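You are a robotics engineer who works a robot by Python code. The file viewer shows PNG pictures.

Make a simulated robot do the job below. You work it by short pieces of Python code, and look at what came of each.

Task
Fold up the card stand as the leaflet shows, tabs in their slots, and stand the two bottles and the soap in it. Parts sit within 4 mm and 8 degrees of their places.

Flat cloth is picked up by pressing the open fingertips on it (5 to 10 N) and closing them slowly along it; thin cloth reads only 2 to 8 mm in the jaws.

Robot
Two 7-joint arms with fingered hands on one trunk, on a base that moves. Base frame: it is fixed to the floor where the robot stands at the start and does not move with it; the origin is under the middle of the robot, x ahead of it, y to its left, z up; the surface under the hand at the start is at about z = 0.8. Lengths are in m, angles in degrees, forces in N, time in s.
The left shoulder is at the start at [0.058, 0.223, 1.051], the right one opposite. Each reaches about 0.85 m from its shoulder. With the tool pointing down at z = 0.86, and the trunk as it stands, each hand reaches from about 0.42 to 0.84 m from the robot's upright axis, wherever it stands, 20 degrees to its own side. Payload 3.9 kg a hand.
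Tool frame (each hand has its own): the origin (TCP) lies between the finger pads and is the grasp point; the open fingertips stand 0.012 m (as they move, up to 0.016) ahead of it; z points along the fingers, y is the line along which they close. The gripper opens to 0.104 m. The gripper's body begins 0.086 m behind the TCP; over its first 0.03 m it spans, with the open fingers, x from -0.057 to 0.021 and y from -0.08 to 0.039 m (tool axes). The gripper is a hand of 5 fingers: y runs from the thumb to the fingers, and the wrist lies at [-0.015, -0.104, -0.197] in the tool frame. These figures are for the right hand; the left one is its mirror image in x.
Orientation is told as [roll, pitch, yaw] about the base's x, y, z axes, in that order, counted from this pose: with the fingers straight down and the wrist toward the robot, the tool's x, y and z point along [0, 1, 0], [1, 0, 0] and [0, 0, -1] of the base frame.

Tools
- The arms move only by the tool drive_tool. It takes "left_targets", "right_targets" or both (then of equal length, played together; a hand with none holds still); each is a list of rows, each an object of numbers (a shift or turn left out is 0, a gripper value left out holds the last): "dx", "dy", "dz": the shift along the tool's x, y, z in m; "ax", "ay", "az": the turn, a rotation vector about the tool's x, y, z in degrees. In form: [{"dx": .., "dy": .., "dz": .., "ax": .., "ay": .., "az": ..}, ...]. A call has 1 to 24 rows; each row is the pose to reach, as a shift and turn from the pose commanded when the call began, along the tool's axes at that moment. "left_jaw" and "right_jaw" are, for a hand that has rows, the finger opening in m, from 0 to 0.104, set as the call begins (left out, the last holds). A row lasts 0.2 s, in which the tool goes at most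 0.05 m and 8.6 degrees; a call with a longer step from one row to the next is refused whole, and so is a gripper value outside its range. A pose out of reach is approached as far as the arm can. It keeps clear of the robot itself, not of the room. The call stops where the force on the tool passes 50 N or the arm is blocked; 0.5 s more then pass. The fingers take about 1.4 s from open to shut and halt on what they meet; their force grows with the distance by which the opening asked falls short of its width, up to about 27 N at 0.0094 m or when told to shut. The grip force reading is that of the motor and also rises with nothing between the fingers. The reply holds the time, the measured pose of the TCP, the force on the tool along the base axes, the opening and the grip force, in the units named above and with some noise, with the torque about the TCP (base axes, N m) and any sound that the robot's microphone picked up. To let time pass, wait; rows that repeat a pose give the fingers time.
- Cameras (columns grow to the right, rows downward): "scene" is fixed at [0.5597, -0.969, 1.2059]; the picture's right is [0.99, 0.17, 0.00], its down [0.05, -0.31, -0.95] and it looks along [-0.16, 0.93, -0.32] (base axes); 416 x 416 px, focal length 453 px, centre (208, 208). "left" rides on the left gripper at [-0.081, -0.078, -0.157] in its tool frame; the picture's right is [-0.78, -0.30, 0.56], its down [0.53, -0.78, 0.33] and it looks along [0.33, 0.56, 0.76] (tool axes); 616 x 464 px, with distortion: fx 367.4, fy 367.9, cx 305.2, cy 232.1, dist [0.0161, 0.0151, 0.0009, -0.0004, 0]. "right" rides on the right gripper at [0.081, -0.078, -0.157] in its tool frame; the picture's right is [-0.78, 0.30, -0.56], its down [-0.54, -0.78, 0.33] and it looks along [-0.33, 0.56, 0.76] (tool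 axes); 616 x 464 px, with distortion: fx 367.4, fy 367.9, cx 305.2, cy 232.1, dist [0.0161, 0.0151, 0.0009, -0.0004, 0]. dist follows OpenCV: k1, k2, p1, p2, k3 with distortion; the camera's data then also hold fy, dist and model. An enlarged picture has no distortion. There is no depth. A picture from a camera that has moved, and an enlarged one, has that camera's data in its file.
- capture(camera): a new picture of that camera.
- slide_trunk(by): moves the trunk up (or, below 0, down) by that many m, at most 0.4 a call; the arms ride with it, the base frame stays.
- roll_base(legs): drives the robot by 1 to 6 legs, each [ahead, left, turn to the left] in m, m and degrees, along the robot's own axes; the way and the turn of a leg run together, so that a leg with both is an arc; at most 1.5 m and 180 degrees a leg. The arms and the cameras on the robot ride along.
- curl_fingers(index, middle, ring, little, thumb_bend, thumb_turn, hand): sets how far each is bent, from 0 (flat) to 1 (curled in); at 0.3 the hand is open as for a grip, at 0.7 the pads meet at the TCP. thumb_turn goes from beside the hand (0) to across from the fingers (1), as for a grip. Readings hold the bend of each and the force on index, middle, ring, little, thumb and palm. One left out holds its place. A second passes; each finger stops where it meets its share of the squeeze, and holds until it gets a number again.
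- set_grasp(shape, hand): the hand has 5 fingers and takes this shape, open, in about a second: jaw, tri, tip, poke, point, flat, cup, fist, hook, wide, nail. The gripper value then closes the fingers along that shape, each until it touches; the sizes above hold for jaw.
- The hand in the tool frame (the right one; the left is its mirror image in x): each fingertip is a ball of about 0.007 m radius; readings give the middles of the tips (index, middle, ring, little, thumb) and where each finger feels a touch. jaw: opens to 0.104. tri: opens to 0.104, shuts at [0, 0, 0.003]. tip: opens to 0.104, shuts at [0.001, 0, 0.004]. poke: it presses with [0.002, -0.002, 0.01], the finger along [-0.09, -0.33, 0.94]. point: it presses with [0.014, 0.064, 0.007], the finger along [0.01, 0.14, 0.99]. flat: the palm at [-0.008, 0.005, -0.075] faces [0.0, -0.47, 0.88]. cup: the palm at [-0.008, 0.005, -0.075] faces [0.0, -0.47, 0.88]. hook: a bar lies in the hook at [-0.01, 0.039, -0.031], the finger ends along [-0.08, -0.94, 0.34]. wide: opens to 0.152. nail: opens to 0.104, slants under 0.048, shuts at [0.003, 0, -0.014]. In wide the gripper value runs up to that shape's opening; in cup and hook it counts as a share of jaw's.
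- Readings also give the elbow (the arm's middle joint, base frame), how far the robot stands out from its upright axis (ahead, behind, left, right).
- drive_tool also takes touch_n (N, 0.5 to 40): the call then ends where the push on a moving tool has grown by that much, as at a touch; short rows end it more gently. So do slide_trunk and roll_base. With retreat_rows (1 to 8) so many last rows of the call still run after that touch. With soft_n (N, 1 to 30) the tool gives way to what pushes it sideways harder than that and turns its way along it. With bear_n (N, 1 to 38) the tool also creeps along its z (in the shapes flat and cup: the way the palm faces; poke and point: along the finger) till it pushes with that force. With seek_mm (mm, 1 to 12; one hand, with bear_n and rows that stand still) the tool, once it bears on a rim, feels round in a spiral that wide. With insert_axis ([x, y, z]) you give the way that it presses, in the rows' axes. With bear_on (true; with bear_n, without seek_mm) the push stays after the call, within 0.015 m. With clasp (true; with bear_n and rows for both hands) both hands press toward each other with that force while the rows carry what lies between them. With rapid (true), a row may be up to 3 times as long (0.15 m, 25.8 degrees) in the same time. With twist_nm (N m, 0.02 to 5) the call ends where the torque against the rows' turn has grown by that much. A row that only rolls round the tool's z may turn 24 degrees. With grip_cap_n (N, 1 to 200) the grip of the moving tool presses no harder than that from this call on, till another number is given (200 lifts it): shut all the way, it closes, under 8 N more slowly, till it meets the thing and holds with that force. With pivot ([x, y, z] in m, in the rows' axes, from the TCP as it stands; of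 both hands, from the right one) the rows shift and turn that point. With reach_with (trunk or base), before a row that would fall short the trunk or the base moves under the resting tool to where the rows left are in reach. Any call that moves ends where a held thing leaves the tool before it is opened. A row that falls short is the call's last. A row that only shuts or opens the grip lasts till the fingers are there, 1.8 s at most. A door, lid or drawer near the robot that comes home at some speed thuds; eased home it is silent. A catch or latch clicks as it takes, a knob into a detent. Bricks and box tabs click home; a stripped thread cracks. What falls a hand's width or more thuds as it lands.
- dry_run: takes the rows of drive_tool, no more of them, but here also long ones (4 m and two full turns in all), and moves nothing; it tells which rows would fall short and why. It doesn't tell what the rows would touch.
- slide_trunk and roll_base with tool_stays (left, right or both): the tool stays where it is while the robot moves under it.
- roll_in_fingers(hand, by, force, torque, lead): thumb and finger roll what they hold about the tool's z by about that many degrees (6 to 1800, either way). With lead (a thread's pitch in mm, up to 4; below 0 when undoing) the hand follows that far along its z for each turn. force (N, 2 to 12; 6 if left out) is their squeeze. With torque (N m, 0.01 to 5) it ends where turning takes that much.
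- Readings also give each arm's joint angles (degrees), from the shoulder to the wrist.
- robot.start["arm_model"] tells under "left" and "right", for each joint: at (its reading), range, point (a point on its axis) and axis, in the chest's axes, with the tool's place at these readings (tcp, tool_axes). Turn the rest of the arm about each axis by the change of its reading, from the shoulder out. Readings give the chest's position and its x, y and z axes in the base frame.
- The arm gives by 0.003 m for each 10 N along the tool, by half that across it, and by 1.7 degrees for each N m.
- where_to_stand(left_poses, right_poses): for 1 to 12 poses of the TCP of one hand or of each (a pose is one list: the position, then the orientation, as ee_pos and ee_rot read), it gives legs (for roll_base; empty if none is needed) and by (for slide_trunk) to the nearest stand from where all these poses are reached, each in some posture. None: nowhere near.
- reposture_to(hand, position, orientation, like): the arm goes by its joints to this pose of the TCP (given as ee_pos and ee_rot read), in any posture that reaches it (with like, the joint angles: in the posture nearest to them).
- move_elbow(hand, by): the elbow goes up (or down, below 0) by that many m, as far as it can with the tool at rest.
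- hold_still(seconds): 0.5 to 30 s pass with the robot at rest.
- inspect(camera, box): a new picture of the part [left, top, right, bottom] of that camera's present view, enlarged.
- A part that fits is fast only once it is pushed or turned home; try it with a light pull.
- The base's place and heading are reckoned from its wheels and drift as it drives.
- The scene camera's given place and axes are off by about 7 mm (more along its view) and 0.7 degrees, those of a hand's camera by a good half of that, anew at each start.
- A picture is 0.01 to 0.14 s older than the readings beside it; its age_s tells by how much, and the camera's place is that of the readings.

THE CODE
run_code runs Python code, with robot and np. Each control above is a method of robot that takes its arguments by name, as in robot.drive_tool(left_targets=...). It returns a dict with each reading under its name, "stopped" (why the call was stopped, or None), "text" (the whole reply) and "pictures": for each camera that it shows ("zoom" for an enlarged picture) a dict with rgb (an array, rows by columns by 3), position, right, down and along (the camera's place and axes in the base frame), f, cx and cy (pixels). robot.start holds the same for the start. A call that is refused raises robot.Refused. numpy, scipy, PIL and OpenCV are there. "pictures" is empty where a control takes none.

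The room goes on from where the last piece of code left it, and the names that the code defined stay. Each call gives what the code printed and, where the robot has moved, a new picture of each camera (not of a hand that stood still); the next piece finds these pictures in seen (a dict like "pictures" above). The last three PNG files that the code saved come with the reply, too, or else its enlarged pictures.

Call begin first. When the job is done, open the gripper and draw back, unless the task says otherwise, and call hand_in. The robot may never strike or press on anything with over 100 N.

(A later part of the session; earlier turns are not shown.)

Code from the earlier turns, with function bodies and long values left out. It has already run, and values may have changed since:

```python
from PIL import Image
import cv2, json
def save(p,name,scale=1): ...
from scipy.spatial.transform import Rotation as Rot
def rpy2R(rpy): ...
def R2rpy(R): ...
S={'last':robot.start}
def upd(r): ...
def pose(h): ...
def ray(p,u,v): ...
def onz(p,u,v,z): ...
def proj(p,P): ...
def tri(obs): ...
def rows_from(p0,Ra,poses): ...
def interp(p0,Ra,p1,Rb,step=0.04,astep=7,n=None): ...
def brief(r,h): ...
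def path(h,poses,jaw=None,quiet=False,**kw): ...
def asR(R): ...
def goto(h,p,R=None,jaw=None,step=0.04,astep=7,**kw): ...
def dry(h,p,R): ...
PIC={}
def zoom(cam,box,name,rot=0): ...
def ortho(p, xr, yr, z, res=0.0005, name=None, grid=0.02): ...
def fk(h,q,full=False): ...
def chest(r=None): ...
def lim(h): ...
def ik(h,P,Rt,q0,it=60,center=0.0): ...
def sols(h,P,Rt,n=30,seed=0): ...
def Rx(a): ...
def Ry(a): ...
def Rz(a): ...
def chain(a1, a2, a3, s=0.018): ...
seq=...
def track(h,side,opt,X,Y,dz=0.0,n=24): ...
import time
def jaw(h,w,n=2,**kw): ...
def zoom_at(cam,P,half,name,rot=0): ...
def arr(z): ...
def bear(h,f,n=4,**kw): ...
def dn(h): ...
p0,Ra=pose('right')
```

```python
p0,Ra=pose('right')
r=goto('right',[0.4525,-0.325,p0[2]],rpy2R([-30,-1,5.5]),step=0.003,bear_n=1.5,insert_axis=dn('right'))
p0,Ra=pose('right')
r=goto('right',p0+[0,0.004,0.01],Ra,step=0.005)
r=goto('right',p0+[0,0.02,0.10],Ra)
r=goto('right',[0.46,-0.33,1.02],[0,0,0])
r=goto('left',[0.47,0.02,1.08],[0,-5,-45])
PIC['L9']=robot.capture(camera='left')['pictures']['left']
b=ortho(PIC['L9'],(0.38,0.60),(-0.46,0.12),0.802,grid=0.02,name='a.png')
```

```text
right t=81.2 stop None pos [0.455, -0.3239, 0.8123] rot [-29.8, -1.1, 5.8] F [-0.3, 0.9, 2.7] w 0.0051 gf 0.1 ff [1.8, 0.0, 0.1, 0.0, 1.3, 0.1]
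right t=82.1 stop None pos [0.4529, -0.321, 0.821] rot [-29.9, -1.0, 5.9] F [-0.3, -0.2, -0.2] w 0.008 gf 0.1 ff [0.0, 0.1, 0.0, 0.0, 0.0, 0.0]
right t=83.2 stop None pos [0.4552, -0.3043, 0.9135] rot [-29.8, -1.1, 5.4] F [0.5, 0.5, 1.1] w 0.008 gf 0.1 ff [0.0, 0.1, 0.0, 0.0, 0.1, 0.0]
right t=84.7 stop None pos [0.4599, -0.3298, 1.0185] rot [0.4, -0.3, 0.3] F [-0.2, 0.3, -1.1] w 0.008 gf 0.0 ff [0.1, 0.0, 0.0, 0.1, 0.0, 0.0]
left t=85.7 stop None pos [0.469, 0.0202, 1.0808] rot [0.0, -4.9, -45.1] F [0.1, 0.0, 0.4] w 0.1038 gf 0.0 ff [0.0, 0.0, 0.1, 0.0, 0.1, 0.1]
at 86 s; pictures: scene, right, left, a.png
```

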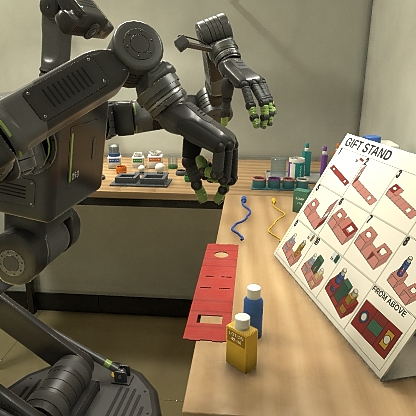

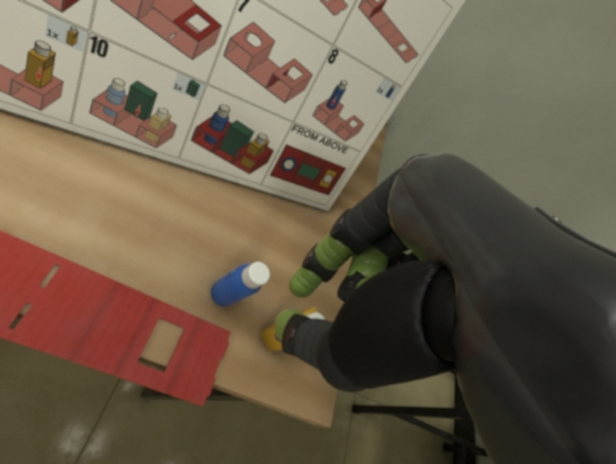

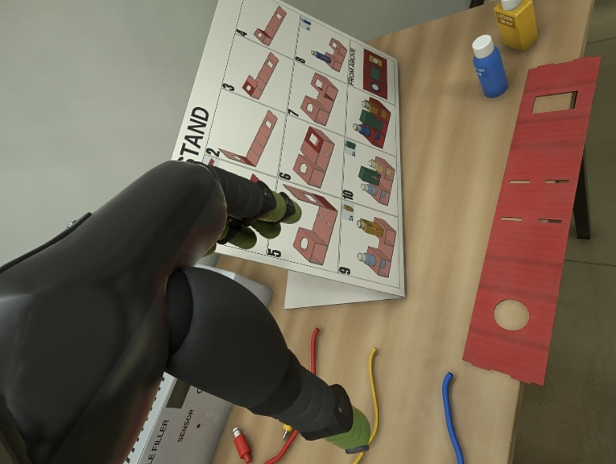

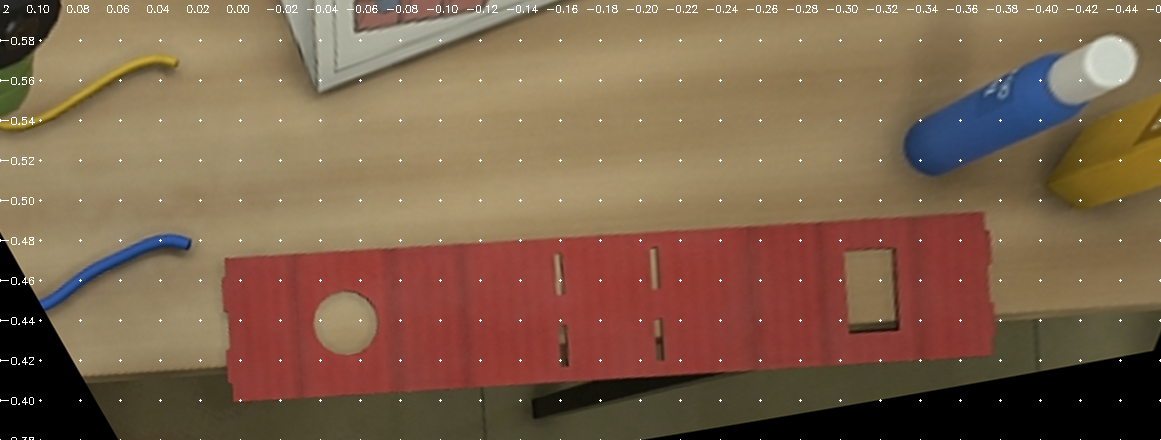

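```python
cp,cR=chest()
def track2(h,side,opt,X,Y,dz,yaw,starts=None,n=10):
    T=[]
    Rw=Rz(yaw)
    for a in seq:
        u,w,th=chain(*a)
        P=np.array([X,Y,0.802-dz])+Rw@np.array([0,side*u,w]); R=Rw@Rx(side*th+opt)@rpy2R([0,-90,0])
        T.append((cR.T@(P-cp),cR.T@R))
    L=lim(h); res=[]
    st=sols(h,*T[0],n=n) if starts is None else [q for q,ok in (ik(h,*T[0],s) for s in starts) if ok]
    for q in st:
        qs=[q]
        for t in T[1:]:
            qn,ok=ik(h,*t,qs[-1],it=25,center=0.15)
            if not ok or np.abs(qn-qs[-1]).max()>35: break
            qs.append(qn)
        if len(qs)==len(seq):
            Q=np.array(qs); mg=np.minimum(Q-L[:,0],L[:,1]-Q).min()
            el=np.array([fk(h,q,True)[2][3] for q in qs])
            res.append((mg,np.abs(np.diff(Q,axis=0)).max(),np.abs(np.diff(Q,axis=0)).sum(),np.abs(el[:,1]).min(),Q))
    return res
starts=[[33,4,36,61,-44,54,42],[29,20,-33,74,-129,-51,150],[33,11,-16,104,1,-72,-161],[40,30,0,60,90,-50,-90],[40,20,-30,70,40,55,0],[50,30,-60,60,60,-60,-160]]
t0=time.time(); out=[]
for X in (0.62,0.70,0.76):
  for Y in (0.1,0.22,0.35):
    for dz in (-0.12,0,0.12):
      for yaw in (-20,0,20):
        for rs in track2('left',1,0,X,Y,dz,yaw,starts):
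            out.append((X,Y,dz,yaw)+rs)
print(time.time()-t0,len(out))
out.sort(key=lambda o:-(min(o[4],20)-o[5]*0.5))
for o in out[:25]: print(o[:4],np.round(o[4:8],2),np.round(o[8][0]),np.round(o[8][-1]))
```

```text
28.92358374595642 178
(0.7, 0.1, 0, -20) [ 19.45   7.17 500.66   0.22] [  50.   -3.   29.   33.  129.  -65. -145.] [  82.   12. -111.   78.  -14.  -89. -153.]
(0.76, 0.1, -0.12, -20) [ 17.69   6.61 430.63   0.21] [  60.   -3.   27.   38.  123.  -52. -136.] [ 101.   10. -117.   76.    4.  -81. -154.]
(0.7, 0.1, -0.12, -20) [ 16.87   6.82 468.82   0.2 ] [  45.   -6.   22.   65.  120.  -45. -123.] [ 103.   13. -118.   91.    5.  -93. -152.]
(0.7, 0.22, 0, 0) [ 17.04   7.54 527.63   0.21] [  41.   -4.   39.   53.  131.  -56. -147.] [  79.   16. -104.   72.  -11.  -97. -155.]
(0.7, 0.35, 0, 20) [ 17.51   9.25 638.41   0.29] [ 32.  26. -14.  56.  46.  53. -19.] [  86.   16. -119.   56.   12.  -97. -146.]
(0.76, 0.1, -0.12, -20) [ 15.84   6.9  426.99   0.2 ] [  63.   -7.   42.   38.  107.  -57. -133.] [ 100.   10. -116.   76.    3.  -81. -155.]
(0.7, 0.1, -0.12, -20) [ 15.48   6.86 468.13   0.19] [  46.   -8.   25.   65.  117.  -47. -122.] [ 103.   13. -118.   91.    5.  -93. -152.]
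(0.76, 0.22, -0.12, 0) [ 14.89   6.52 473.17   0.21] [  51.   -4.   35.   58.  122.  -42. -138.] [  98.   13. -114.   68.    9.  -90. -157.]
(0.7, 0.1, 0, -20) [ 15.02   7.09 511.5    0.19] [  55.   -8.   55.   33.  103.  -72. -141.] [  81.   12. -110.   78.  -15.  -89. -154.]
(0.76, 0.22, -0.12, 0) [ 14.69   6.57 468.9    0.21] [  52.   -5.   37.   58.  120.  -43. -137.] [  98.   13. -114.   68.    8.  -90. -157.]
(0.7, 0.35, 0, 0) [ 14.91   7.13 502.14   0.32] [  50.   15.   41.   28.  133.  -67. -145.] [  73.   35.  -95.   79.  -20.  -86. -157.]
(0.7, 0.1, 0, 0) [ 15.62   8.65 589.29   0.17] [ 40.  18. -39.  58.  53.  55. -25.] [  86.   -7. -124.   54.   13.  -98. -146.]
(0.7, 0.1, -0.12, 0) [ 15.03   7.79 592.73   0.17] [ 35.  13. -17.  81.  45.  28. -32.] [ 108.   -6. -130.   70.   32. -100. -145.]
(0.76, 0.35, -0.12, 20) [ 18.35  15.41 663.84   0.27] [ 42.  26.  -9.  62.  48.  36. -27.] [ 101.   10. -129.   49.   28.  -88. -153.]
(0.76, 0.35, -0.12, 20) [ 14.86   8.6  576.99   0.26] [  43.   30.  -18.   62. -120.  -40.  148.] [ 102.    9. -132.   49. -149.   87.   28.]
(0.76, 0.35, 0, 20) [ 17.13  13.6  730.32   0.21] [ 49.  21. -20.  29.  41.  60. -11.] [  81.    0. -123.   19.   19.  -77. -151.]
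(0.7, 0.1, 0, 0) [ 14.17   8.42 644.79   0.16] [ 36.  13. -27.  58.  39.  50. -19.] [  88.   -9. -128.   54.   19.  -97. -144.]
(0.7, 0.22, -0.12, 0) [ 13.42   6.93 513.48   0.2 ] [  40.   -7.   32.   77.  119.  -37. -128.] [ 101.   18. -117.   86.   10. -102. -154.]
(0.7, 0.22, -0.12, 0) [ 13.34   7.02 503.37   0.18] [  41.   -9.   36.   77.  114.  -40. -126.] [ 101.   18. -116.   86.    9. -102. -154.]
(0.7, 0.22, 0, 20) [ 13.84   9.69 599.98   0.19] [ 28.  13. -13.  66.  44.  51. -35.] [  79.   -2. -106.   39.    3. -101. -154.]
(0.7, 0.35, 0, 20) [ 13.73   9.88 578.69   0.22] [  42.   -4.   52.   56.  133.  -53. -157.] [  75.   19.  -93.   56.  -11.  -98. -158.]
(0.76, 0.35, -0.12, 0) [ 11.97   6.87 438.94   0.31] [  59.   13.   37.   37.  127.  -52. -137.] [  95.   32. -107.   75.   -2.  -81. -160.]
(0.7, 0.35, 0, 20) [ 12.45   8.34 552.09   0.2 ] [  48.   -8.   67.   56.  116.  -60. -151.] [  73.   19.  -90.   56.  -14.  -97. -160.]
(0.7, 0.35, -0.12, 20) [ 13.08   9.77 608.81   0.32] [ 29.  26.  -2.  80.  53.  31. -34.] [ 104.   20. -124.   72.   22. -102. -150.]
(0.62, 0.35, 0.12, 20) [ 13.06   9.75 676.4    0.31] [ 27.  23. -18.  38.  42.  74.  -9.] [  62.   19.  -96.   57.  -15. -102. -146.]
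at 86 s; pictures: none, as the robot has not moved
```

```python
print(S['last']['right_joint angles'])
r=goto('right',[0.40,-0.42,1.12],[0,0,-10])
dry('right',[0.10,-0.68,1.12],[0,0,-90])
dry('right',[-0.05,-0.68,1.12],[0,0,-120])
```

```text
[109.9, 74.3, -68.8, 117.9, -98.2, 88.9, -137.8]
right t=87.7 stop None pos [0.3993, -0.4185, 1.1215] rot [0.0, -0.1, -10.2] F [0.7, 0.6, -0.4] w 0.008 gf 0.0 ff [0.0, 0.0, 0.1, 0.0, 0.0, 0.1]
right hand would fall short: row 1 (row 1: joint 1, 6 at its end (1 is at the shoulder); short by 0.317 m and 64.0 degrees; another posture of the arm reaches the last pose; with reach_with the robot looks for a place from which the rows are in reach)
right fingertips at the last pose, as now bent (base frame): [[0.102, -0.691, 1.117], [0.092, -0.677, 1.168], [0.076, -0.673, 1.177], [0.065, -0.672, 1.183], [0.101, -0.668, 1.118]]
right hand would fall short: row 1 (row 1: joint 1, 6 at its end (1 is at the shoulder); short by 0.447 m and 94.0 degrees; another posture of the arm reaches the last pose; with reach_with the robot looks for a place from which the rows are in reach)
right fingertips at the last pose, as now bent (base frame): [[-0.054, -0.69, 1.117], [-0.056, -0.673, 1.168], [-0.068, -0.661, 1.177], [-0.077, -0.655, 1.183], [-0.043, -0.67, 1.118]]
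at 88 s; pictures: scene, right
```

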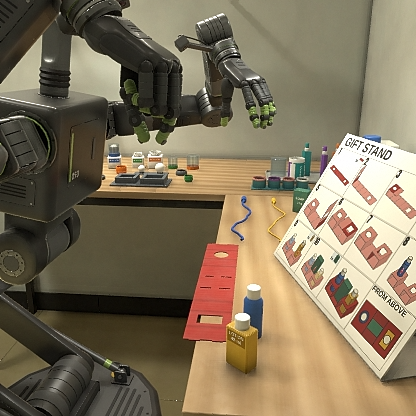

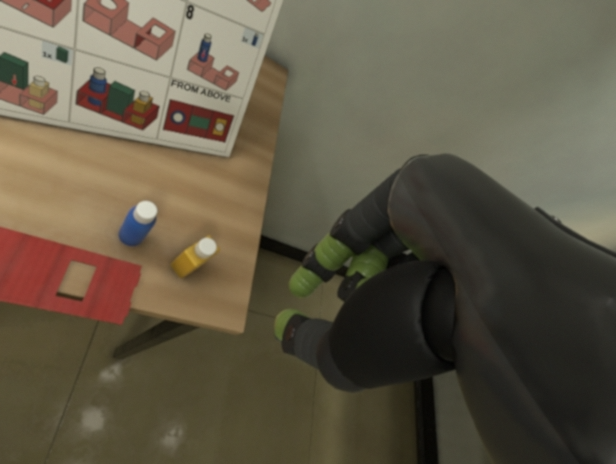

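```python
p=seen['right']
for uv in [(416,385),(418,460),(262,248),(305,265),(115,357)]: print(uv,onz(p,*uv,0))
for P,Rr in [([0.3,-0.62,1.1],[0,0,-45]),([0.25,-0.68,1.05],[0,0,-70]),([0.2,-0.6,0.95],[0,20,-45]),([0.25,-0.6,1.0],[0,35,-30])]:
    dry('right',P,Rr)
```

```text
(416, 385) [ 0.6529 -1.7813  0.    ]
(418, 460) [ 0.3537 -1.7937  0.    ]
(262, 248) [ 0.9965 -0.8538  0.    ]
(305, 265) [ 1.0031 -1.0705  0.    ]
(115, 357) [ 0.4709 -0.4788  0.    ]
every row is in reach
right fingertips at the last pose, as now bent (base frame): [[0.309, -0.627, 1.097], [0.292, -0.624, 1.148], [0.278, -0.633, 1.157], [0.269, -0.64, 1.163], [0.292, -0.612, 1.098]]
every row is in reach
right fingertips at the last pose, as now bent (base frame): [[0.255, -0.691, 1.047], [0.241, -0.681, 1.098], [0.225, -0.682, 1.107], [0.214, -0.685, 1.113], [0.246, -0.669, 1.048]]
every row is in reach
right fingertips at the last pose, as now bent (base frame): [[0.208, -0.607, 0.943], [0.204, -0.616, 0.996], [0.192, -0.627, 1.006], [0.185, -0.636, 1.012], [0.192, -0.592, 0.952]]
right hand would fall short: row 1 (row 1: joint 1, 6 at its end (1 is at the shoulder); short by 0.151 m and 23.0 degrees; another posture of the arm reaches the last pose; with reach_with the robot looks for a place from which the rows are in reach)
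right fingertips at the last pose, as now bent (base frame): [[0.257, -0.603, 0.991], [0.267, -0.621, 1.041], [0.261, -0.635, 1.051], [0.258, -0.646, 1.056], [0.241, -0.595, 1.005]]
at 88 s; pictures: scene
```

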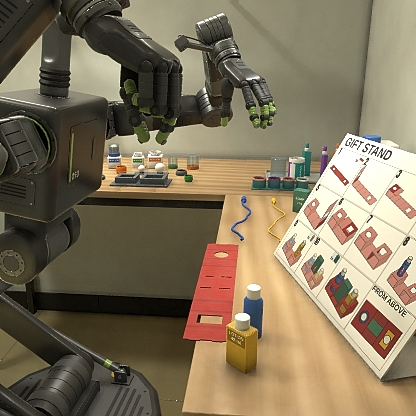

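```python
r=goto('right',[0.25,-0.68,1.08],[0,0,-70])
p=robot.capture(camera='right')['pictures']['right']
im=arr(p).copy()
for gx in np.arange(-1.0,0.61,0.2):
    for gy in np.arange(-1.4,-0.3,0.2):
        P=np.array([gx,gy,0])
        if (P-p['position'])@p['along']>0.3:
            u,v=proj(p,P)[0]
            if 0<u<616 and 0<v<464: cv2.circle(im,(int(u),int(v)),2,(255,255,0),-1); cv2.putText(im,'%.1f,%.1f'%(gx,gy),(int(u)+3,int(v)),0,0.3,(255,255,255),1)
Image.fromarray(im).save('a.png')
r=goto('right',[0.2,-0.62,0.98],[0,25,-55])
```

```text
right t=89.0 stop None pos [0.3441, -0.5175, 1.1068] rot [0.2, 0.0, -32.7] F [-1.2, 0.2, 0.0] w 0.008 gf 0.1 ff [0.0, 0.0, 0.0, 0.0, 0.1, 0.0]
right t=91.3 stop None pos [0.1994, -0.6193, 0.9797] rot [-0.3, 24.5, -55.4] F [0.5, 0.9, 0.5] w 0.008 gf 0.2 ff [0.0, 0.0, 0.0, 0.1, 0.1, 0.0]
at 91 s; pictures: scene, right, a.png
```

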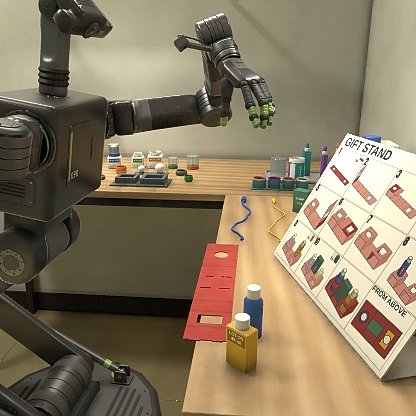

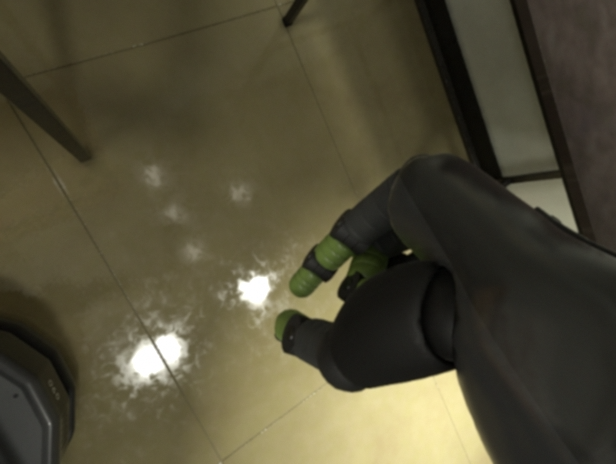

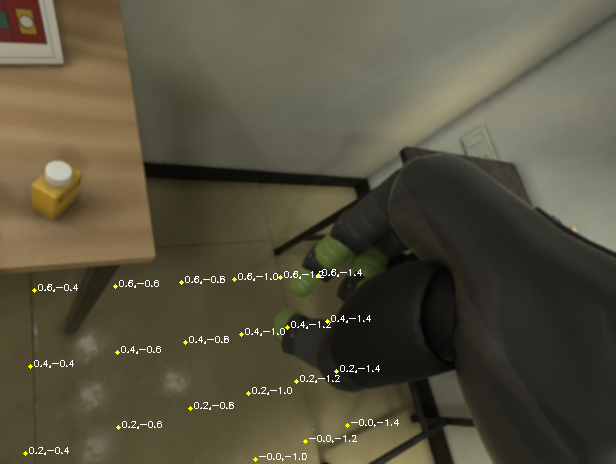

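```python
def floorgrid(p,name):
    im=arr(p).copy()
    for gx in np.arange(-1.6,0.81,0.2):
        for gy in np.arange(-1.8,0.61,0.2):
            P=np.array([gx,gy,0])
            d=P-p['position']
            if d@p['along']>0.55*np.linalg.norm(d):
                u,v=proj(p,P)[0]
                if 0<u<616 and 0<v<464: cv2.circle(im,(int(u),int(v)),2,(255,255,0),-1); cv2.putText(im,'%.1f,%.1f'%(gx,gy),(int(u)+3,int(v)),0,0.3,(255,0,255),1)
    Image.fromarray(im).save(name)
floorgrid(seen['right'],'a.png')
def path(h,poses,jaw=None,quiet=False,**kw):
    r=None
    for i in range(0,len(poses),24):
        p0,Ra=pose(h)
        a={h+'_targets':rows_from(p0,Ra,poses[i:i+24])}
        if jaw is not None: a[h+'_jaw']=jaw
        r=upd(robot.drive_tool(**a,**kw))
        ex=extra(r)
        if ex: print('  >>',ex)
        if r['stopped'] or 'short' in ex: break
    if not quiet: brief(r,h)
    return r
def extra(r):
    keys=('clock','left_','right_','trunk travel','robot x','stands out','chest ','left joints allow','right joints allow')
    return ' | '.join(l for l in r['text'].split('\n') if not l.startswith(keys))
print(S['last']['right_joint angles'])
dry('right',[0.05,-0.62,0.93],[0,45,-70])
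dry('right',[0.05,-0.65,0.90],[0,30,-90])
```

```text
[84.6, 120.3, -56.7, 99.4, -87.0, 99.0, -143.6]
every row is in reach
right fingertips at the last pose, as now bent (base frame): [[0.052, -0.627, 0.92], [0.051, -0.655, 0.966], [0.038, -0.664, 0.975], [0.028, -0.671, 0.98], [0.045, -0.612, 0.937]]
every row is in reach
right fingertips at the last pose, as now bent (base frame): [[0.05, -0.66, 0.891], [0.04, -0.673, 0.943], [0.024, -0.674, 0.952], [0.013, -0.676, 0.958], [0.049, -0.64, 0.904]]
at 91 s; pictures: scene, a.png
```

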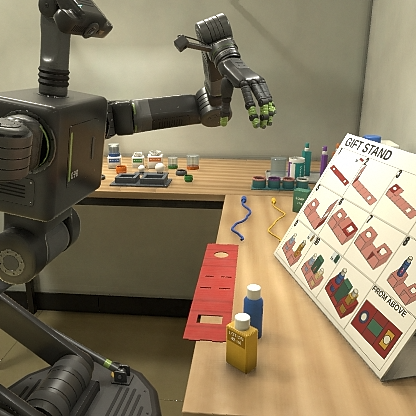

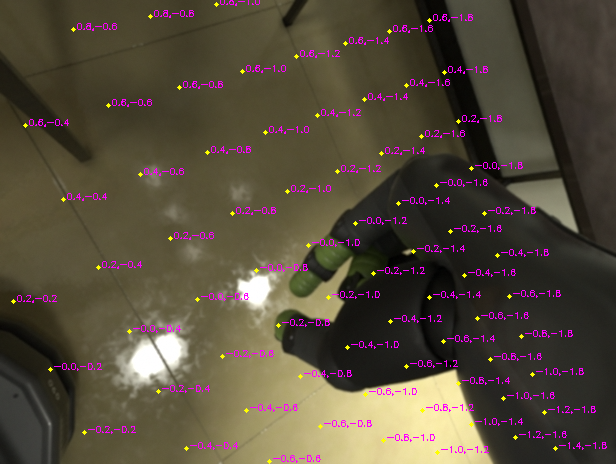

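```python
r=goto('right',[0.34,-0.52,1.08],[0,5,-35])
r=goto('right',[0.47,-0.35,1.08],[0,0,0])
r=goto('left',[0.50,0.20,1.08],[0,-5,-45])
r=upd(robot.roll_base(legs=[[-0.19,0,0],[0,-0.48,0],[0,0,23.5]]))
print(r['text'])
```

```text
right t=92.7 stop None pos [0.34, -0.5237, 1.0775] rot [0.0, 5.7, -34.9] F [0.8, -0.8, 0.5] w 0.008 gf 0.1 ff [0.0, 0.0, 0.0, 0.0, 0.0, 0.0]
right t=95.2 stop None pos [0.4691, -0.3485, 1.0838] rot [-0.1, -0.4, -0.2] F [0.2, -0.5, 0.2] w 0.008 gf 0.0 ff [0.0, 0.0, 0.0, 0.0, 0.0, 0.0]
left t=96.8 stop None pos [0.4997, 0.2005, 1.0789] rot [-0.2, -5.1, -45.2] F [0.3, 0.0, -0.2] w 0.1038 gf 0.0 ff [0.0, 0.0, 0.1, 0.0, 0.0, 0.1]
clock: 102.2
left_ee_pos: [0.1839, -0.0976, 1.0797]
left_ee_rot: [0.1, -5.2, -21.2]
left_wrist_force: [0.1, 0.5, -0.3]
left_wrist_torque: [0.04, 0.0, -0.02]
left_grip_width: 0.1038
left_finger_force: 0.0
left_shape: jaw
left_bend: [0.3, 0.3, 0.3, 0.3, 0.3, 0.97]
left_finger forces: [0.0, 0.1, 0.1, 0.0, 0.0, 0.1]
left_fingertips: [[-0.0058, 0.0587, 0.0031], [0.0115, 0.0587, 0.0041], [0.0279, 0.0599, 0.0001], [0.0427, 0.0565, -0.0193], [0.0006, -0.0591, 0.0018]]
left_joint angles: [94.7, 48.3, -40.9, 101.5, 90.7, -93.3, 6.8]
left_elbow: [-0.1178, 0.0521, 1.052]
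right_ee_pos: [0.3778, -0.6104, 1.0844]
right_ee_rot: [-0.2, -0.5, 23.8]
right_wrist_force: [0.6, 0.4, -0.2]
right_wrist_torque: [-0.01, 0.01, -0.01]
right_grip_width: 0.008
right_finger_force: 0.0
right_shape: tip
right_bend: [0.66, 0.93, 0.95, 0.96, 0.66, 1.0]
right_finger forces: [0.1, 0.0, 0.1, 0.0, 0.1, 0.0]
right_fingertips: [[0.0014, 0.0113, 0.0036], [-0.0089, -0.0028, -0.0468], [-0.0246, -0.0071, -0.0564], [-0.0358, -0.008, -0.0626], [-0.0002, -0.0119, 0.0036]]
right_joint angles: [2.9, 121.7, 27.9, 107.8, -73.5, 64.9, -146.7]
right_elbow: [0.0954, -0.8982, 1.2319]
trunk travel left (down, up): [-0.178, 0.213]
robot x, y, heading: [-0.1934, -0.4787, 24.0]
stands out: [0.579, 0.423, 0.539, 0.577]
chest position: [-0.1757, -0.4751, 1.0617]
chest axes: [[0.9013, 0.4013, -0.1633], [-0.4067, 0.9136, 0.0007], [0.1494, 0.0658, 0.9866]]
at 102 s; pictures: scene, right, left
```

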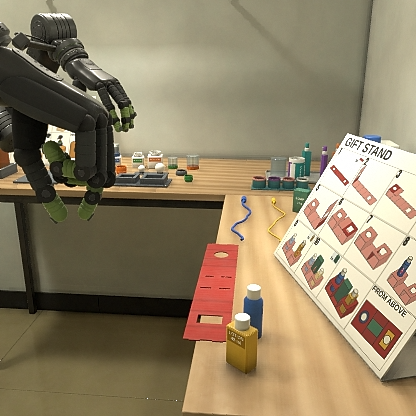

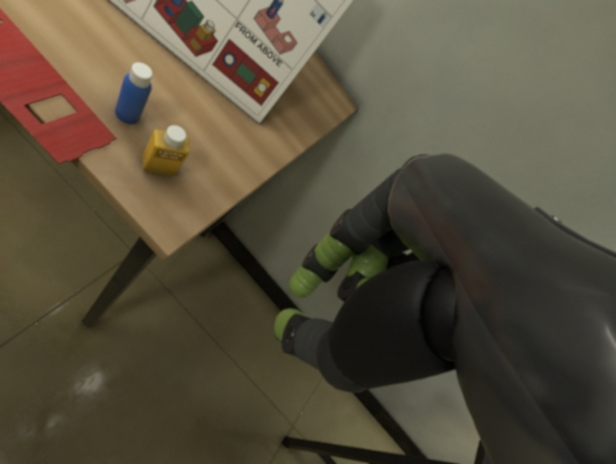

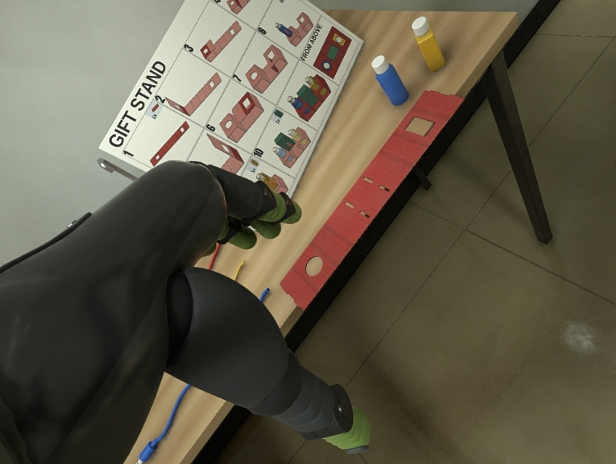

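```python
cp,cR=chest()
CARD=dict(c=np.array([0.4462,-0.185]),yaw=3.45,z=0.8025)   # centre of base, yaw, top face height
def cardpt(b,a,w=0.0):
    return np.array([CARD['c'][0],CARD['c'][1],CARD['z']])+Rz(CARD['yaw'])@np.array([b,a,w])
def foldpose(side,a1,a2,a3,s=0.018,b=-0.031,opt=0):
    u,w,th=chain(a1,a2,a3,s)
    return cardpt(b,side*(0.072+u),w-0.001),Rz(CARD['yaw'])@Rx(side*th+opt)@rpy2R([0,-90,0])
def tochest(P,R):
    cp,cR=chest(); return cR.T@(P-cp),cR.T@R
def tracks(h,poses,st=None,n=20):
    T=[tochest(*p) for p in poses]; L=lim(h)
    st=sols(h,*T[0],n=n) if st is None else [q for q,ok in (ik(h,*T[0],s) for s in st) if ok]
    out=[]
    for q in st:
        qs=[q]
        for t in T[1:]:
            qn,ok=ik(h,*t,qs[-1],it=25,center=0.15)
            if not ok or np.abs(qn-qs[-1]).max()>35: break
            qs.append(qn)
        Q=np.array(qs); print(len(qs),'/',len(T),'margin %.0f'%np.minimum(Q-L[:,0],L[:,1]-Q).min(),'maxstep %.0f'%(np.abs(np.diff(Q,axis=0)).max() if len(Q)>1 else 0),np.round(Q[0]),np.round(Q[-1]))
        out.append(Q)
    return out
Qs=tracks('left',[foldpose(1,*a) for a in seq],n=40)
P,R=foldpose(1,0,0,0)
print(P,R2rpy(R))
for q in sols('left',*tochest(P+[-0.10,0,0.08],R),n=40): print(np.round(q))
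```

```text
28 / 28 margin 1 maxstep 15 [ 49.   5.  -3.  31. -15.  61.  26.] [ 100.   -5. -146.   76. -162.   88.   53.]
28 / 28 margin 1 maxstep 18 [ 50.  -1.  19.  31. -40.  64.  32.] [  99.   -4. -145.   76. -163.   88.   52.]
28 / 28 margin 20 maxstep 7 [  51.   -3.   29.   31.  129.  -66. -146.] [  81.   10. -112.   76.  -13.  -89. -152.]
15 / 28 margin 5 maxstep 33 [ 50.   9. -18.  31.   1.  60.  21.] [ 121.   21. -142.   90.  -52.  -13.   37.]
28 / 28 margin 3 maxstep 22 [ 56.  17. -60.  31.  47.  65.   9.] [  97.   -1. -139.   76.   11.  -89. -132.]
28 / 28 margin 1 maxstep 21 [ 56.  -8.  58.  31. -81.  73.  38.] [  99.   -4. -145.   76. -163.   88.   53.]
solution.py:74: UserWarning: Gimbal lock detected. Setting third angle to zero since it is not possible to uniquely determine all angles.
[ 0.4048 -0.0132  0.8015] [  3.45 -90.     0.  ]
[ 27.   2.  13.  82. -45.  42.  57.]
[  29.   -4.   22.   82.  123.  -47. -117.]
[ 31.  33. -28.  82.  35.  39.   3.]
[ 40.  42. -49.  82.  59.  48.  -9.]
[  45.   45.  -57.   82. -114.  -52.  168.]
[ 39. -20.  47.  82. -83.  66.  71.]
at 102 s; pictures: none, as the robot has not moved
```

```python
import warnings; warnings.filterwarnings('ignore')
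CMD={'left':None,'right':None}
def cmd(h): return CMD[h] if CMD[h] is not None else pose(h)
def err(h,P,R):
    p,Ra=pose(h); return p-P,Rot.from_matrix(Ra@R.T).as_rotvec(degrees=True)
def path(h,poses,jaw=None,quiet=False,**kw):
    r=None
    for i in range(0,len(poses),24):
        p0,Ra=cmd(h); part=poses[i:i+24]
        a={h+'_targets':rows_from(p0,Ra,part)}
        if jaw is not None: a[h+'_jaw']=jaw
        r=upd(robot.drive_tool(**a,**kw))
        ex=extra(r)
        if ex: print('  >>',ex)
        bad=bool(r['stopped']) or 'short' in ex
        CMD[h]=None if (bad or 'bear_n' in kw or 'soft_n' in kw or 'reach_with' in kw) else (np.array(part[-1][0],float),part[-1][1])
        if bad: break
    if not quiet:
        e=err(h,*poses[-1])
        print(h,'t=%.1f'%r['clock'],'pos',r[h+'_ee_pos'],'err mm',np.round(e[0]*1000,1),'deg',np.round(e[1],1),'F',r[h+'_wrist_force'],'T',r[h+'_wrist_torque'],'w',r[h+'_grip_width'],'ff',r[h+'_finger forces'],'q',np.round(r[h+'_joint angles']))
    return r
def goto(h,p,R=None,jaw=None,step=0.04,astep=7,**kw):
    p0,Ra=cmd(h)
    Rb=Ra if R is None else asR(R)
    if p is None: p=p0
    return path(h,interp(p0,Ra,np.array(p,float),Rb,step,astep),jaw,**kw)
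def bear(h,f,n=4,**kw):
    r=upd(robot.drive_tool(**{h+'_targets':[{}]*n},bear_n=f,**kw)); CMD[h]=None; brief(r,h); return r
def repost(h,P,R,like=None):
    kw={} if like is None else dict(like=[float(x) for x in like])
    r=upd(robot.reposture_to(hand=h,position=[float(x) for x in P],orientation=[float(x) for x in R2rpy(asR(R))],**kw))
    CMD[h]=(np.array(P,float),asR(R)) if not r['stopped'] else None
    print(h,extra(r),r[h+'_ee_pos'],np.round(r[h+'_joint angles']),err(h,np.array(P),asR(R))); return r
def drypath(h,poses):
    p0,Ra=cmd(h); r=robot.dry_run(**{h+'_targets':rows_from(p0,Ra,poses)}); print(r['text'].split('\n')[0]); return r
r=upd(robot.set_grasp(shape='tip',hand='left')); r=jaw('left',0.03)
P,R=foldpose(1,0,0,0)
r=repost('left',P+[-0.12,0,0.10],R,like=[29,-4,22,82,123,-47,-117])
```

```text
Traceback (most recent call last):
  File "code28", line 39, in <module>
    r=repost('left',P+[-0.12,0,0.10],R,like=[29,-4,22,82,123,-47,-117])
  File "code28", line 32, in repost
    r=upd(robot.reposture_to(hand=h,position=[float(x) for x in P],orientation=[float(x) for x in R2rpy(asR(R))],**kw))
          ~~~~~~~~~~~~~~~~~~^^^^^^^^^^^^^^^^^^^^^^^^^^^^^^^^^^^^^^^^^^^^^^^^^^^^^^^^^^^^^^^^^^^^^^^^^^^^^^^^^^^^^^^^^^
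Refused: it found no way there; nothing moved
at 105 s; pictures: scene, left
```

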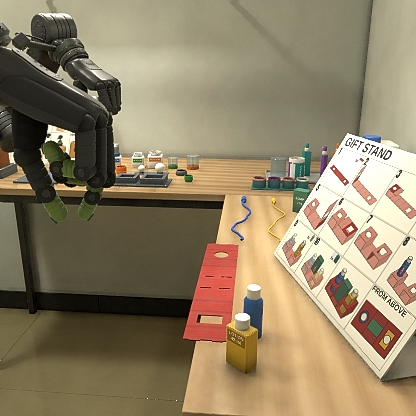

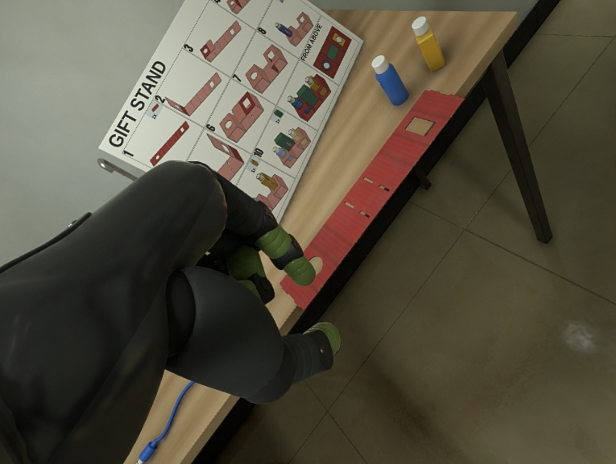

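```python
def fkw(h,q):
    cp,cR=chest(); P,R,pts,_=fk(h,q,True); return cp+cR@P,cR@R,(cR@pts.T).T+cp
q0=np.array(S['last']['left_joint angles']); q1=np.array([29,-4,22,82,123,-47,-117.])
for t in np.linspace(0,1,9):
    q=q0+(q1-q0)*t; P_,R_,pts=fkw('left',q); print(np.round(q),P_,np.round(R2rpy(R_)),'elbow',pts[3])
```

```text
[ 95.  48. -41. 102.  91. -93.   7.] [ 0.1799 -0.0959  1.0828] [  0.  -5. -21.] elbow [-0.1202  0.0532  1.0525]
[ 86.  42. -33.  99.  95. -88.  -9.] [ 0.2085 -0.1369  1.0797] [  1. -15. -39.] elbow [-0.0906  0.0381  1.0163]
[ 78.  35. -25.  97.  99. -82. -24.] [ 0.2331 -0.1687  1.0813] [  6. -28. -54.] elbow [-0.0684  0.0172  0.9749]
[ 70.  29. -17.  94. 103. -76. -40.] [ 0.2555 -0.1857  1.0855] [ 15. -41. -66.] elbow [-0.0546 -0.0095  0.9307]
[ 62.  22.  -9.  92. 107. -70. -55.] [ 0.2769 -0.183   1.0869] [ 29. -55. -79.] elbow [-0.0497 -0.0419  0.8862]
[ 54.  16.  -2.  89. 111. -64. -71.] [ 0.2972 -0.1586  1.0768] [ 51. -66. -92.] elbow [-0.0537 -0.0796  0.844 ]
[ 45.   9.   6.  87. 115. -59. -86.] [ 0.313  -0.1149  1.0448] [  80.  -74. -108.] elbow [-0.0658 -0.122   0.8065]
[  37.    3.   14.   84.  119.  -53. -102.] [ 0.3178 -0.0599  0.9826] [ 110.  -81. -124.] elbow [-0.085  -0.1683  0.7759]
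[  29.   -4.   22.   82.  123.  -47. -117.] [ 0.3023 -0.0064  0.8868] [ 133.  -89. -128.] elbow [-0.1096 -0.2173  0.7539]
at 105 s; pictures: none, as the robot has not moved
```

```python
def repq(h,q):
    P_,R_,_=fkw(h,q); return repost(h,P_,R_,like=q)
for q in ([62,22,-9,92,107,-70,-55],[45,12,6,80,115,-59,-90],[38,5,14,72,125,-55,-115]):
    try: repq('left',q)
    except robot.Refused as e: print('refused',q,e); break
```

```text
left  [0.2748, -0.1822, 1.0933] [ 113.   54. -100.   92.   15.   42.   68.] (array([-0.0007,  0.0006,  0.001 ]), array([-0.0116,  0.0161, -0.0629]))
refused [45, 12, 6, 80, 115, -59, -90] it found no way there; nothing moved
at 109 s; pictures: scene, left
```

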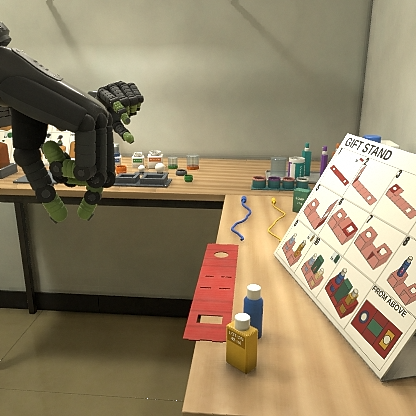

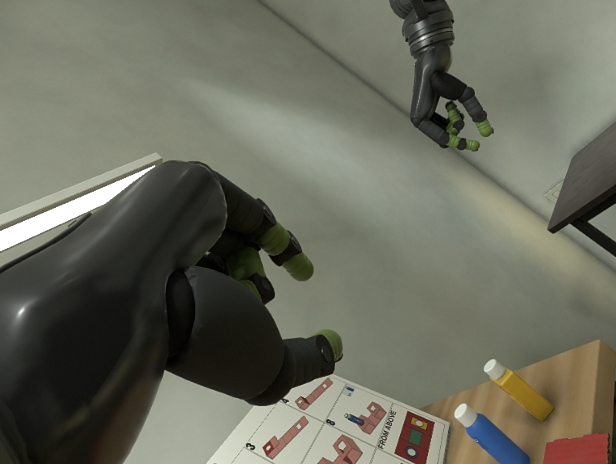

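```python
P,R=foldpose(1,0,0,0)
off=np.array([-0.05,0,0.0])
seqs=[(0,0,0),(30,0,0),(60,0,0),(90,0,0),(90,30,0),(90,60,0),(90,60,30),(90,60,60),(90,60,90),(90,75,90),(90,90,90)]
def dp(h,poses):
    p0,Ra=cmd(h); r=robot.dry_run(**{h+'_targets':rows_from(p0,Ra,poses)}); print(r['text']); return r
r=dp('left',[(P+[-0.1,0,0.1],R)]+[(foldpose(1,*a)[0]+off,foldpose(1,*a)[1]) for a in seqs])
print(r.keys())
print(S['last']['text'])
```

```text
left hand would fall short: row 10, 11, 12 (row 10: the arm would meet the robot's body; short by 0.002 m and 58.0 degrees; another posture of the arm reaches the last pose; with reach_with the robot looks for a place from which the rows are in reach)
left fingertips at the last pose, as now bent (base frame): [[0.367, -0.141, 0.819], [0.317, -0.17, 0.81], [0.309, -0.173, 0.794], [0.302, -0.175, 0.783], [0.368, -0.186, 0.819]]
dict_keys(['stopped', 'text', 'left hand would fall short', 'left fingertips at the last pose, as now bent (base frame)', 'pictures'])
clock: 108.8
left_ee_pos: [0.2748, -0.1822, 1.0933]
left_ee_rot: [30.3, -55.0, -79.4]
left_wrist_force: [-0.1, -0.4, -0.4]
left_wrist_torque: [0.02, 0.03, 0.01]
left_grip_width: 0.0274
left_finger_force: 0.0
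left_shape: tip
left_bend: [0.58, 0.93, 0.95, 0.96, 0.59, 1.0]
left_finger forces: [0.0, 0.0, 0.0, 0.0, 0.0, 0.0]
left_fingertips: [[0.0005, 0.0216, 0.0044], [0.0088, -0.0044, -0.0474], [0.0252, -0.0074, -0.0548], [0.036, -0.0083, -0.0616], [0.0004, -0.0232, 0.0032]]
left_joint angles: [112.7, 53.6, -99.7, 92.2, 15.4, 41.7, 68.1]
left_elbow: [-0.1479, 0.0579, 1.1007]
right_ee_pos: [0.3775, -0.6103, 1.0846]
right_ee_rot: [-0.2, -0.6, 23.8]
right_wrist_force: [0.2, 0.0, -0.5]
right_wrist_torque: [0.03, 0.01, -0.02]
right_grip_width: 0.008
right_finger_force: 0.0
right_shape: tip
right_bend: [0.66, 0.93, 0.95, 0.96, 0.66, 1.0]
right_finger forces: [0.0, 0.1, 0.0, 0.0, 0.0, 0.0]
right_fingertips: [[0.0014, 0.0113, 0.0036], [-0.0089, -0.0028, -0.0468], [-0.0246, -0.0071, -0.0564], [-0.0358, -0.008, -0.0626], [-0.0002, -0.0119, 0.0036]]
right_joint angles: [2.7, 121.7, 27.7, 107.9, -73.7, 64.5, -146.6]
right_elbow: [0.095, -0.8948, 1.2334]
trunk travel left (down, up): [-0.178, 0.213]
robot x, y, heading: [-0.1934, -0.4787, 24.0]
stands out: [0.587, 0.422, 0.546, 0.577]
chest position: [-0.1762, -0.4757, 1.062]
chest axes: [[0.9018, 0.4011, -0.1607], [-0.4064, 0.9137, 0.0003], [0.1469, 0.065, 0.987]]
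at 109 s; pictures: scene
```

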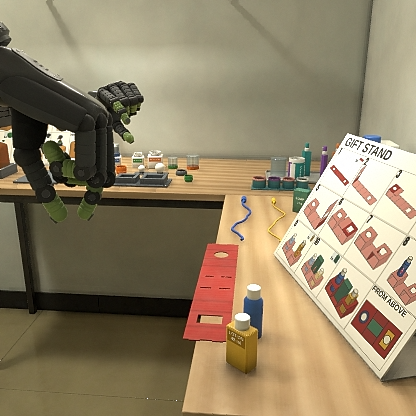

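```python
CAM={'left':(np.array([-0.081,-0.078,-0.157])),'right':np.array([0.081,-0.078,-0.157])}
def campose(h):
    p=robot.start['pictures'][h]; P=np.array(robot.start[h+'_ee_pos']); R=rpy2R(robot.start[h+'_ee_rot'])
    return R.T@(p['position']-P), R.T@np.stack([p['right'],p['down'],p['along']],1)
CT={h:campose(h) for h in ('left','right')}
print(CT)
def aim(h,target,R,dist,uv):
    # TCP position such that target appears at pixel uv at distance dist
    t,Rc=CT[h]; d=np.array([(uv[0]-305.2)/367.4,(uv[1]-232.1)/367.9,1]); d/=np.linalg.norm(d)
    return np.array(target)-R@(t+Rc@d*dist)
VIEWS=[]
def view(h,tag=None):
    p=robot.capture(camera=h)['pictures'][h]; p=dict(p); p['cam']=h; p['tag']=tag; return p
cands=[([0,-40,-45],0.40,(430,200)),([0,-30,-10],0.40,(450,220)),([20,-30,-70],0.38,(420,150)),([0,-60,-20],0.38,(460,250)),([30,-20,-30],0.4,(450,220))]
for Rr,d,uv in cands:
    R=rpy2R(Rr); P=aim('left',cardpt(0,0.03),R,d,uv); print(Rr,P); dp('left',[(P,R)])
```

```text
{'left': (array([-0.0809, -0.0779, -0.1573]), array([[-0.7764,  0.5341,  0.3345],
       [-0.2945, -0.7767,  0.5566],
       [ 0.5572,  0.3337,  0.7604]])), 'right': (array([ 0.0826, -0.0781, -0.1559]), array([[-0.7755, -0.5355, -0.3343],
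       [ 0.2965, -0.7766,  0.5557],
       [-0.5574,  0.3318,  0.761 ]]))}
[0, -40, -45] [0.3437 0.0472 0.8711]
left hand would fall short: row 1 (row 1: the arm is stretched; short by 0.018 m and 1.0 degrees; the last pose is in reach with the trunk moved by -0.15 m; with reach_with the robot looks for a place from which the rows are in reach)
left fingertips at the last pose, as now bent (base frame): [[0.357, 0.033, 0.882], [0.326, 0.077, 0.905], [0.332, 0.094, 0.909], [0.337, 0.105, 0.913], [0.333, 0.058, 0.854]]
[0, -30, -10] [ 0.2762 -0.0474  0.9307]
every row is in reach
left fingertips at the last pose, as now bent (base frame): [[0.297, -0.051, 0.938], [0.251, -0.034, 0.969], [0.248, -0.017, 0.975], [0.245, -0.005, 0.98], [0.258, -0.044, 0.917]]
[20, -30, -70] [0.4038 0.0574 0.8754]
left hand would fall short: row 1 (row 1: the arm is stretched; short by 0.103 m and 7.0 degrees; no clear posture reaches the last pose from here; it does with the base 0.1 m ahead and 0.0 to the left and the trunk moved by -0.15; with reach_with the robot looks for a place from which the rows are in reach)
left fingertips at the last pose, as now bent (base frame): [[0.412, 0.038, 0.883], [0.387, 0.08, 0.914], [0.396, 0.093, 0.924], [0.401, 0.101, 0.933], [0.398, 0.075, 0.862]]
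[0, -60, -20] [ 0.2798 -0.0215  0.8486]
every row is in reach
left fingertips at the last pose, as now bent (base frame): [[0.293, -0.026, 0.866], [0.243, 0.002, 0.869], [0.24, 0.019, 0.87], [0.238, 0.032, 0.873], [0.271, -0.018, 0.827]]
[30, -20, -30] [ 0.2856 -0.1039  0.9713]
every row is in reach
left fingertips at the last pose, as now bent (base frame): [[0.306, -0.113, 0.976], [0.261, -0.108, 1.012], [0.259, -0.095, 1.025], [0.258, -0.088, 1.036], [0.268, -0.092, 0.961]]
at 109 s; pictures: scene
```

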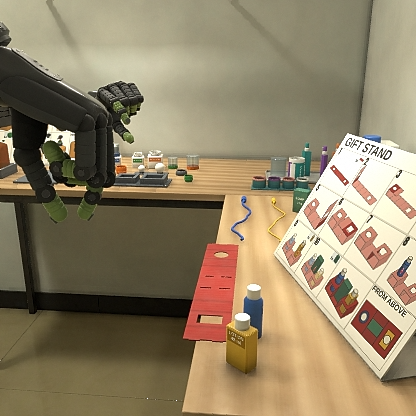

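```python
def shots(h,pts,margin=14,tag=None,name=None):
    p=robot.capture(camera=h)['pictures'][h]
    uv=proj(p,np.array(pts)); H,W=p['rgb'].shape[:2]
    lo=np.clip(uv.min(0)-margin,0,[W-20,H-20]); hi=np.clip(uv.max(0)+margin,20,[W,H])
    z=dict(robot.inspect(camera=h,box=[int(lo[0]),int(lo[1]),int(hi[0]),int(hi[1])])['pictures']['zoom']); z['cam']=h; z['tag']=tag
    if name: save(z,name)
    return z
def rectpts(a0,a1,w=0): return [cardpt(b,a,ww) for b in (-0.036,0.036) for a in (a0,a1) for ww in (0,w)]
def cardviews(h,tag):
    return [shots(h,rectpts(0.05,0.195),tag=tag),shots(h,rectpts(-0.08,0.08),tag=tag),shots(h,rectpts(-0.195,-0.05),tag=tag)]
V=[]
for i,(P_,Rr) in enumerate([([0.2856,-0.1039,0.9713],[30,-20,-30]),([0.2762,-0.0474,0.9307],[0,-30,-10]),([0.36,-0.06,0.97],[0,-25,-45]),([0.33,-0.20,0.97],[0,-25,30]),([0.28,-0.0215,0.87],[0,-60,-20])]):
    r=goto('left',P_,Rr); upd(robot.hold_still(seconds=0.5))
    V+=cardviews('left',i)
Image.fromarray(np.vstack([np.hstack([cv2.resize(arr(v),(308,232)) for v in V[j::3]]) for j in range(3)])).save('a.png')
```

```text
left t=111.1 pos [0.2867, -0.1022, 0.9714] err mm [1.1 1.7 0.1] deg [0.  0.1 0.1] F [0.2, 0.5, -0.3] T [-0.01, 0.0, -0.02] w 0.0274 ff [0.0, 0.0, 0.0, 0.1, 0.0, 0.1] q [ 150.   39. -147.  115.   25.  -19.   73.]
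left t=113.1 pos [0.2758, -0.0453, 0.9305] err mm [-0.4  2.1 -0.2] deg [-0.1 -0.3 -0.2] F [0.3, -0.4, 0.5] T [-0.02, 0.0, 0.01] w 0.0274 ff [0.0, 0.0, 0.1, 0.0, 0.1, 0.1] q [ 135.   56. -139.  106.   34.   -4.   72.]
left t=115.5 pos [0.3599, -0.0607, 0.9728] err mm [-0.1 -0.7  2.8] deg [-0.1 -0.1 -0.3] F [0.4, -0.2, 1.9] T [0.08, 0.07, -0.03] w 0.0274 ff [0.0, 0.0, 0.0, 0.0, 0.1, 0.0] q [ 122.   31. -132.   53.    8.   56.   96.]
left t=118.9 pos [0.3297, -0.2005, 0.9696] err mm [-0.3 -0.5 -0.4] deg [-0.2 -0.1  0.1] F [-0.3, -1.3, -1.0] T [0.01, -0.03, 0.0] w 0.0274 ff [0.1, 0.1, 0.0, 0.0, 0.0, 0.0] q [ 137.   16. -124.  108.   53.  -68.  112.]
left t=122.9 pos [0.279, -0.0204, 0.8706] err mm [-1.   1.1  0.6] deg [0.  0.1 0.1] F [-0.2, -0.3, -1.4] T [0.05, 0.02, 0.0] w 0.0274 ff [0.0, 0.0, 0.0, 0.0, 0.0, 0.1] q [ 38.  51. -30.  89. -25.  26.  83.]
at 123 s; pictures: scene, left, a.png
```

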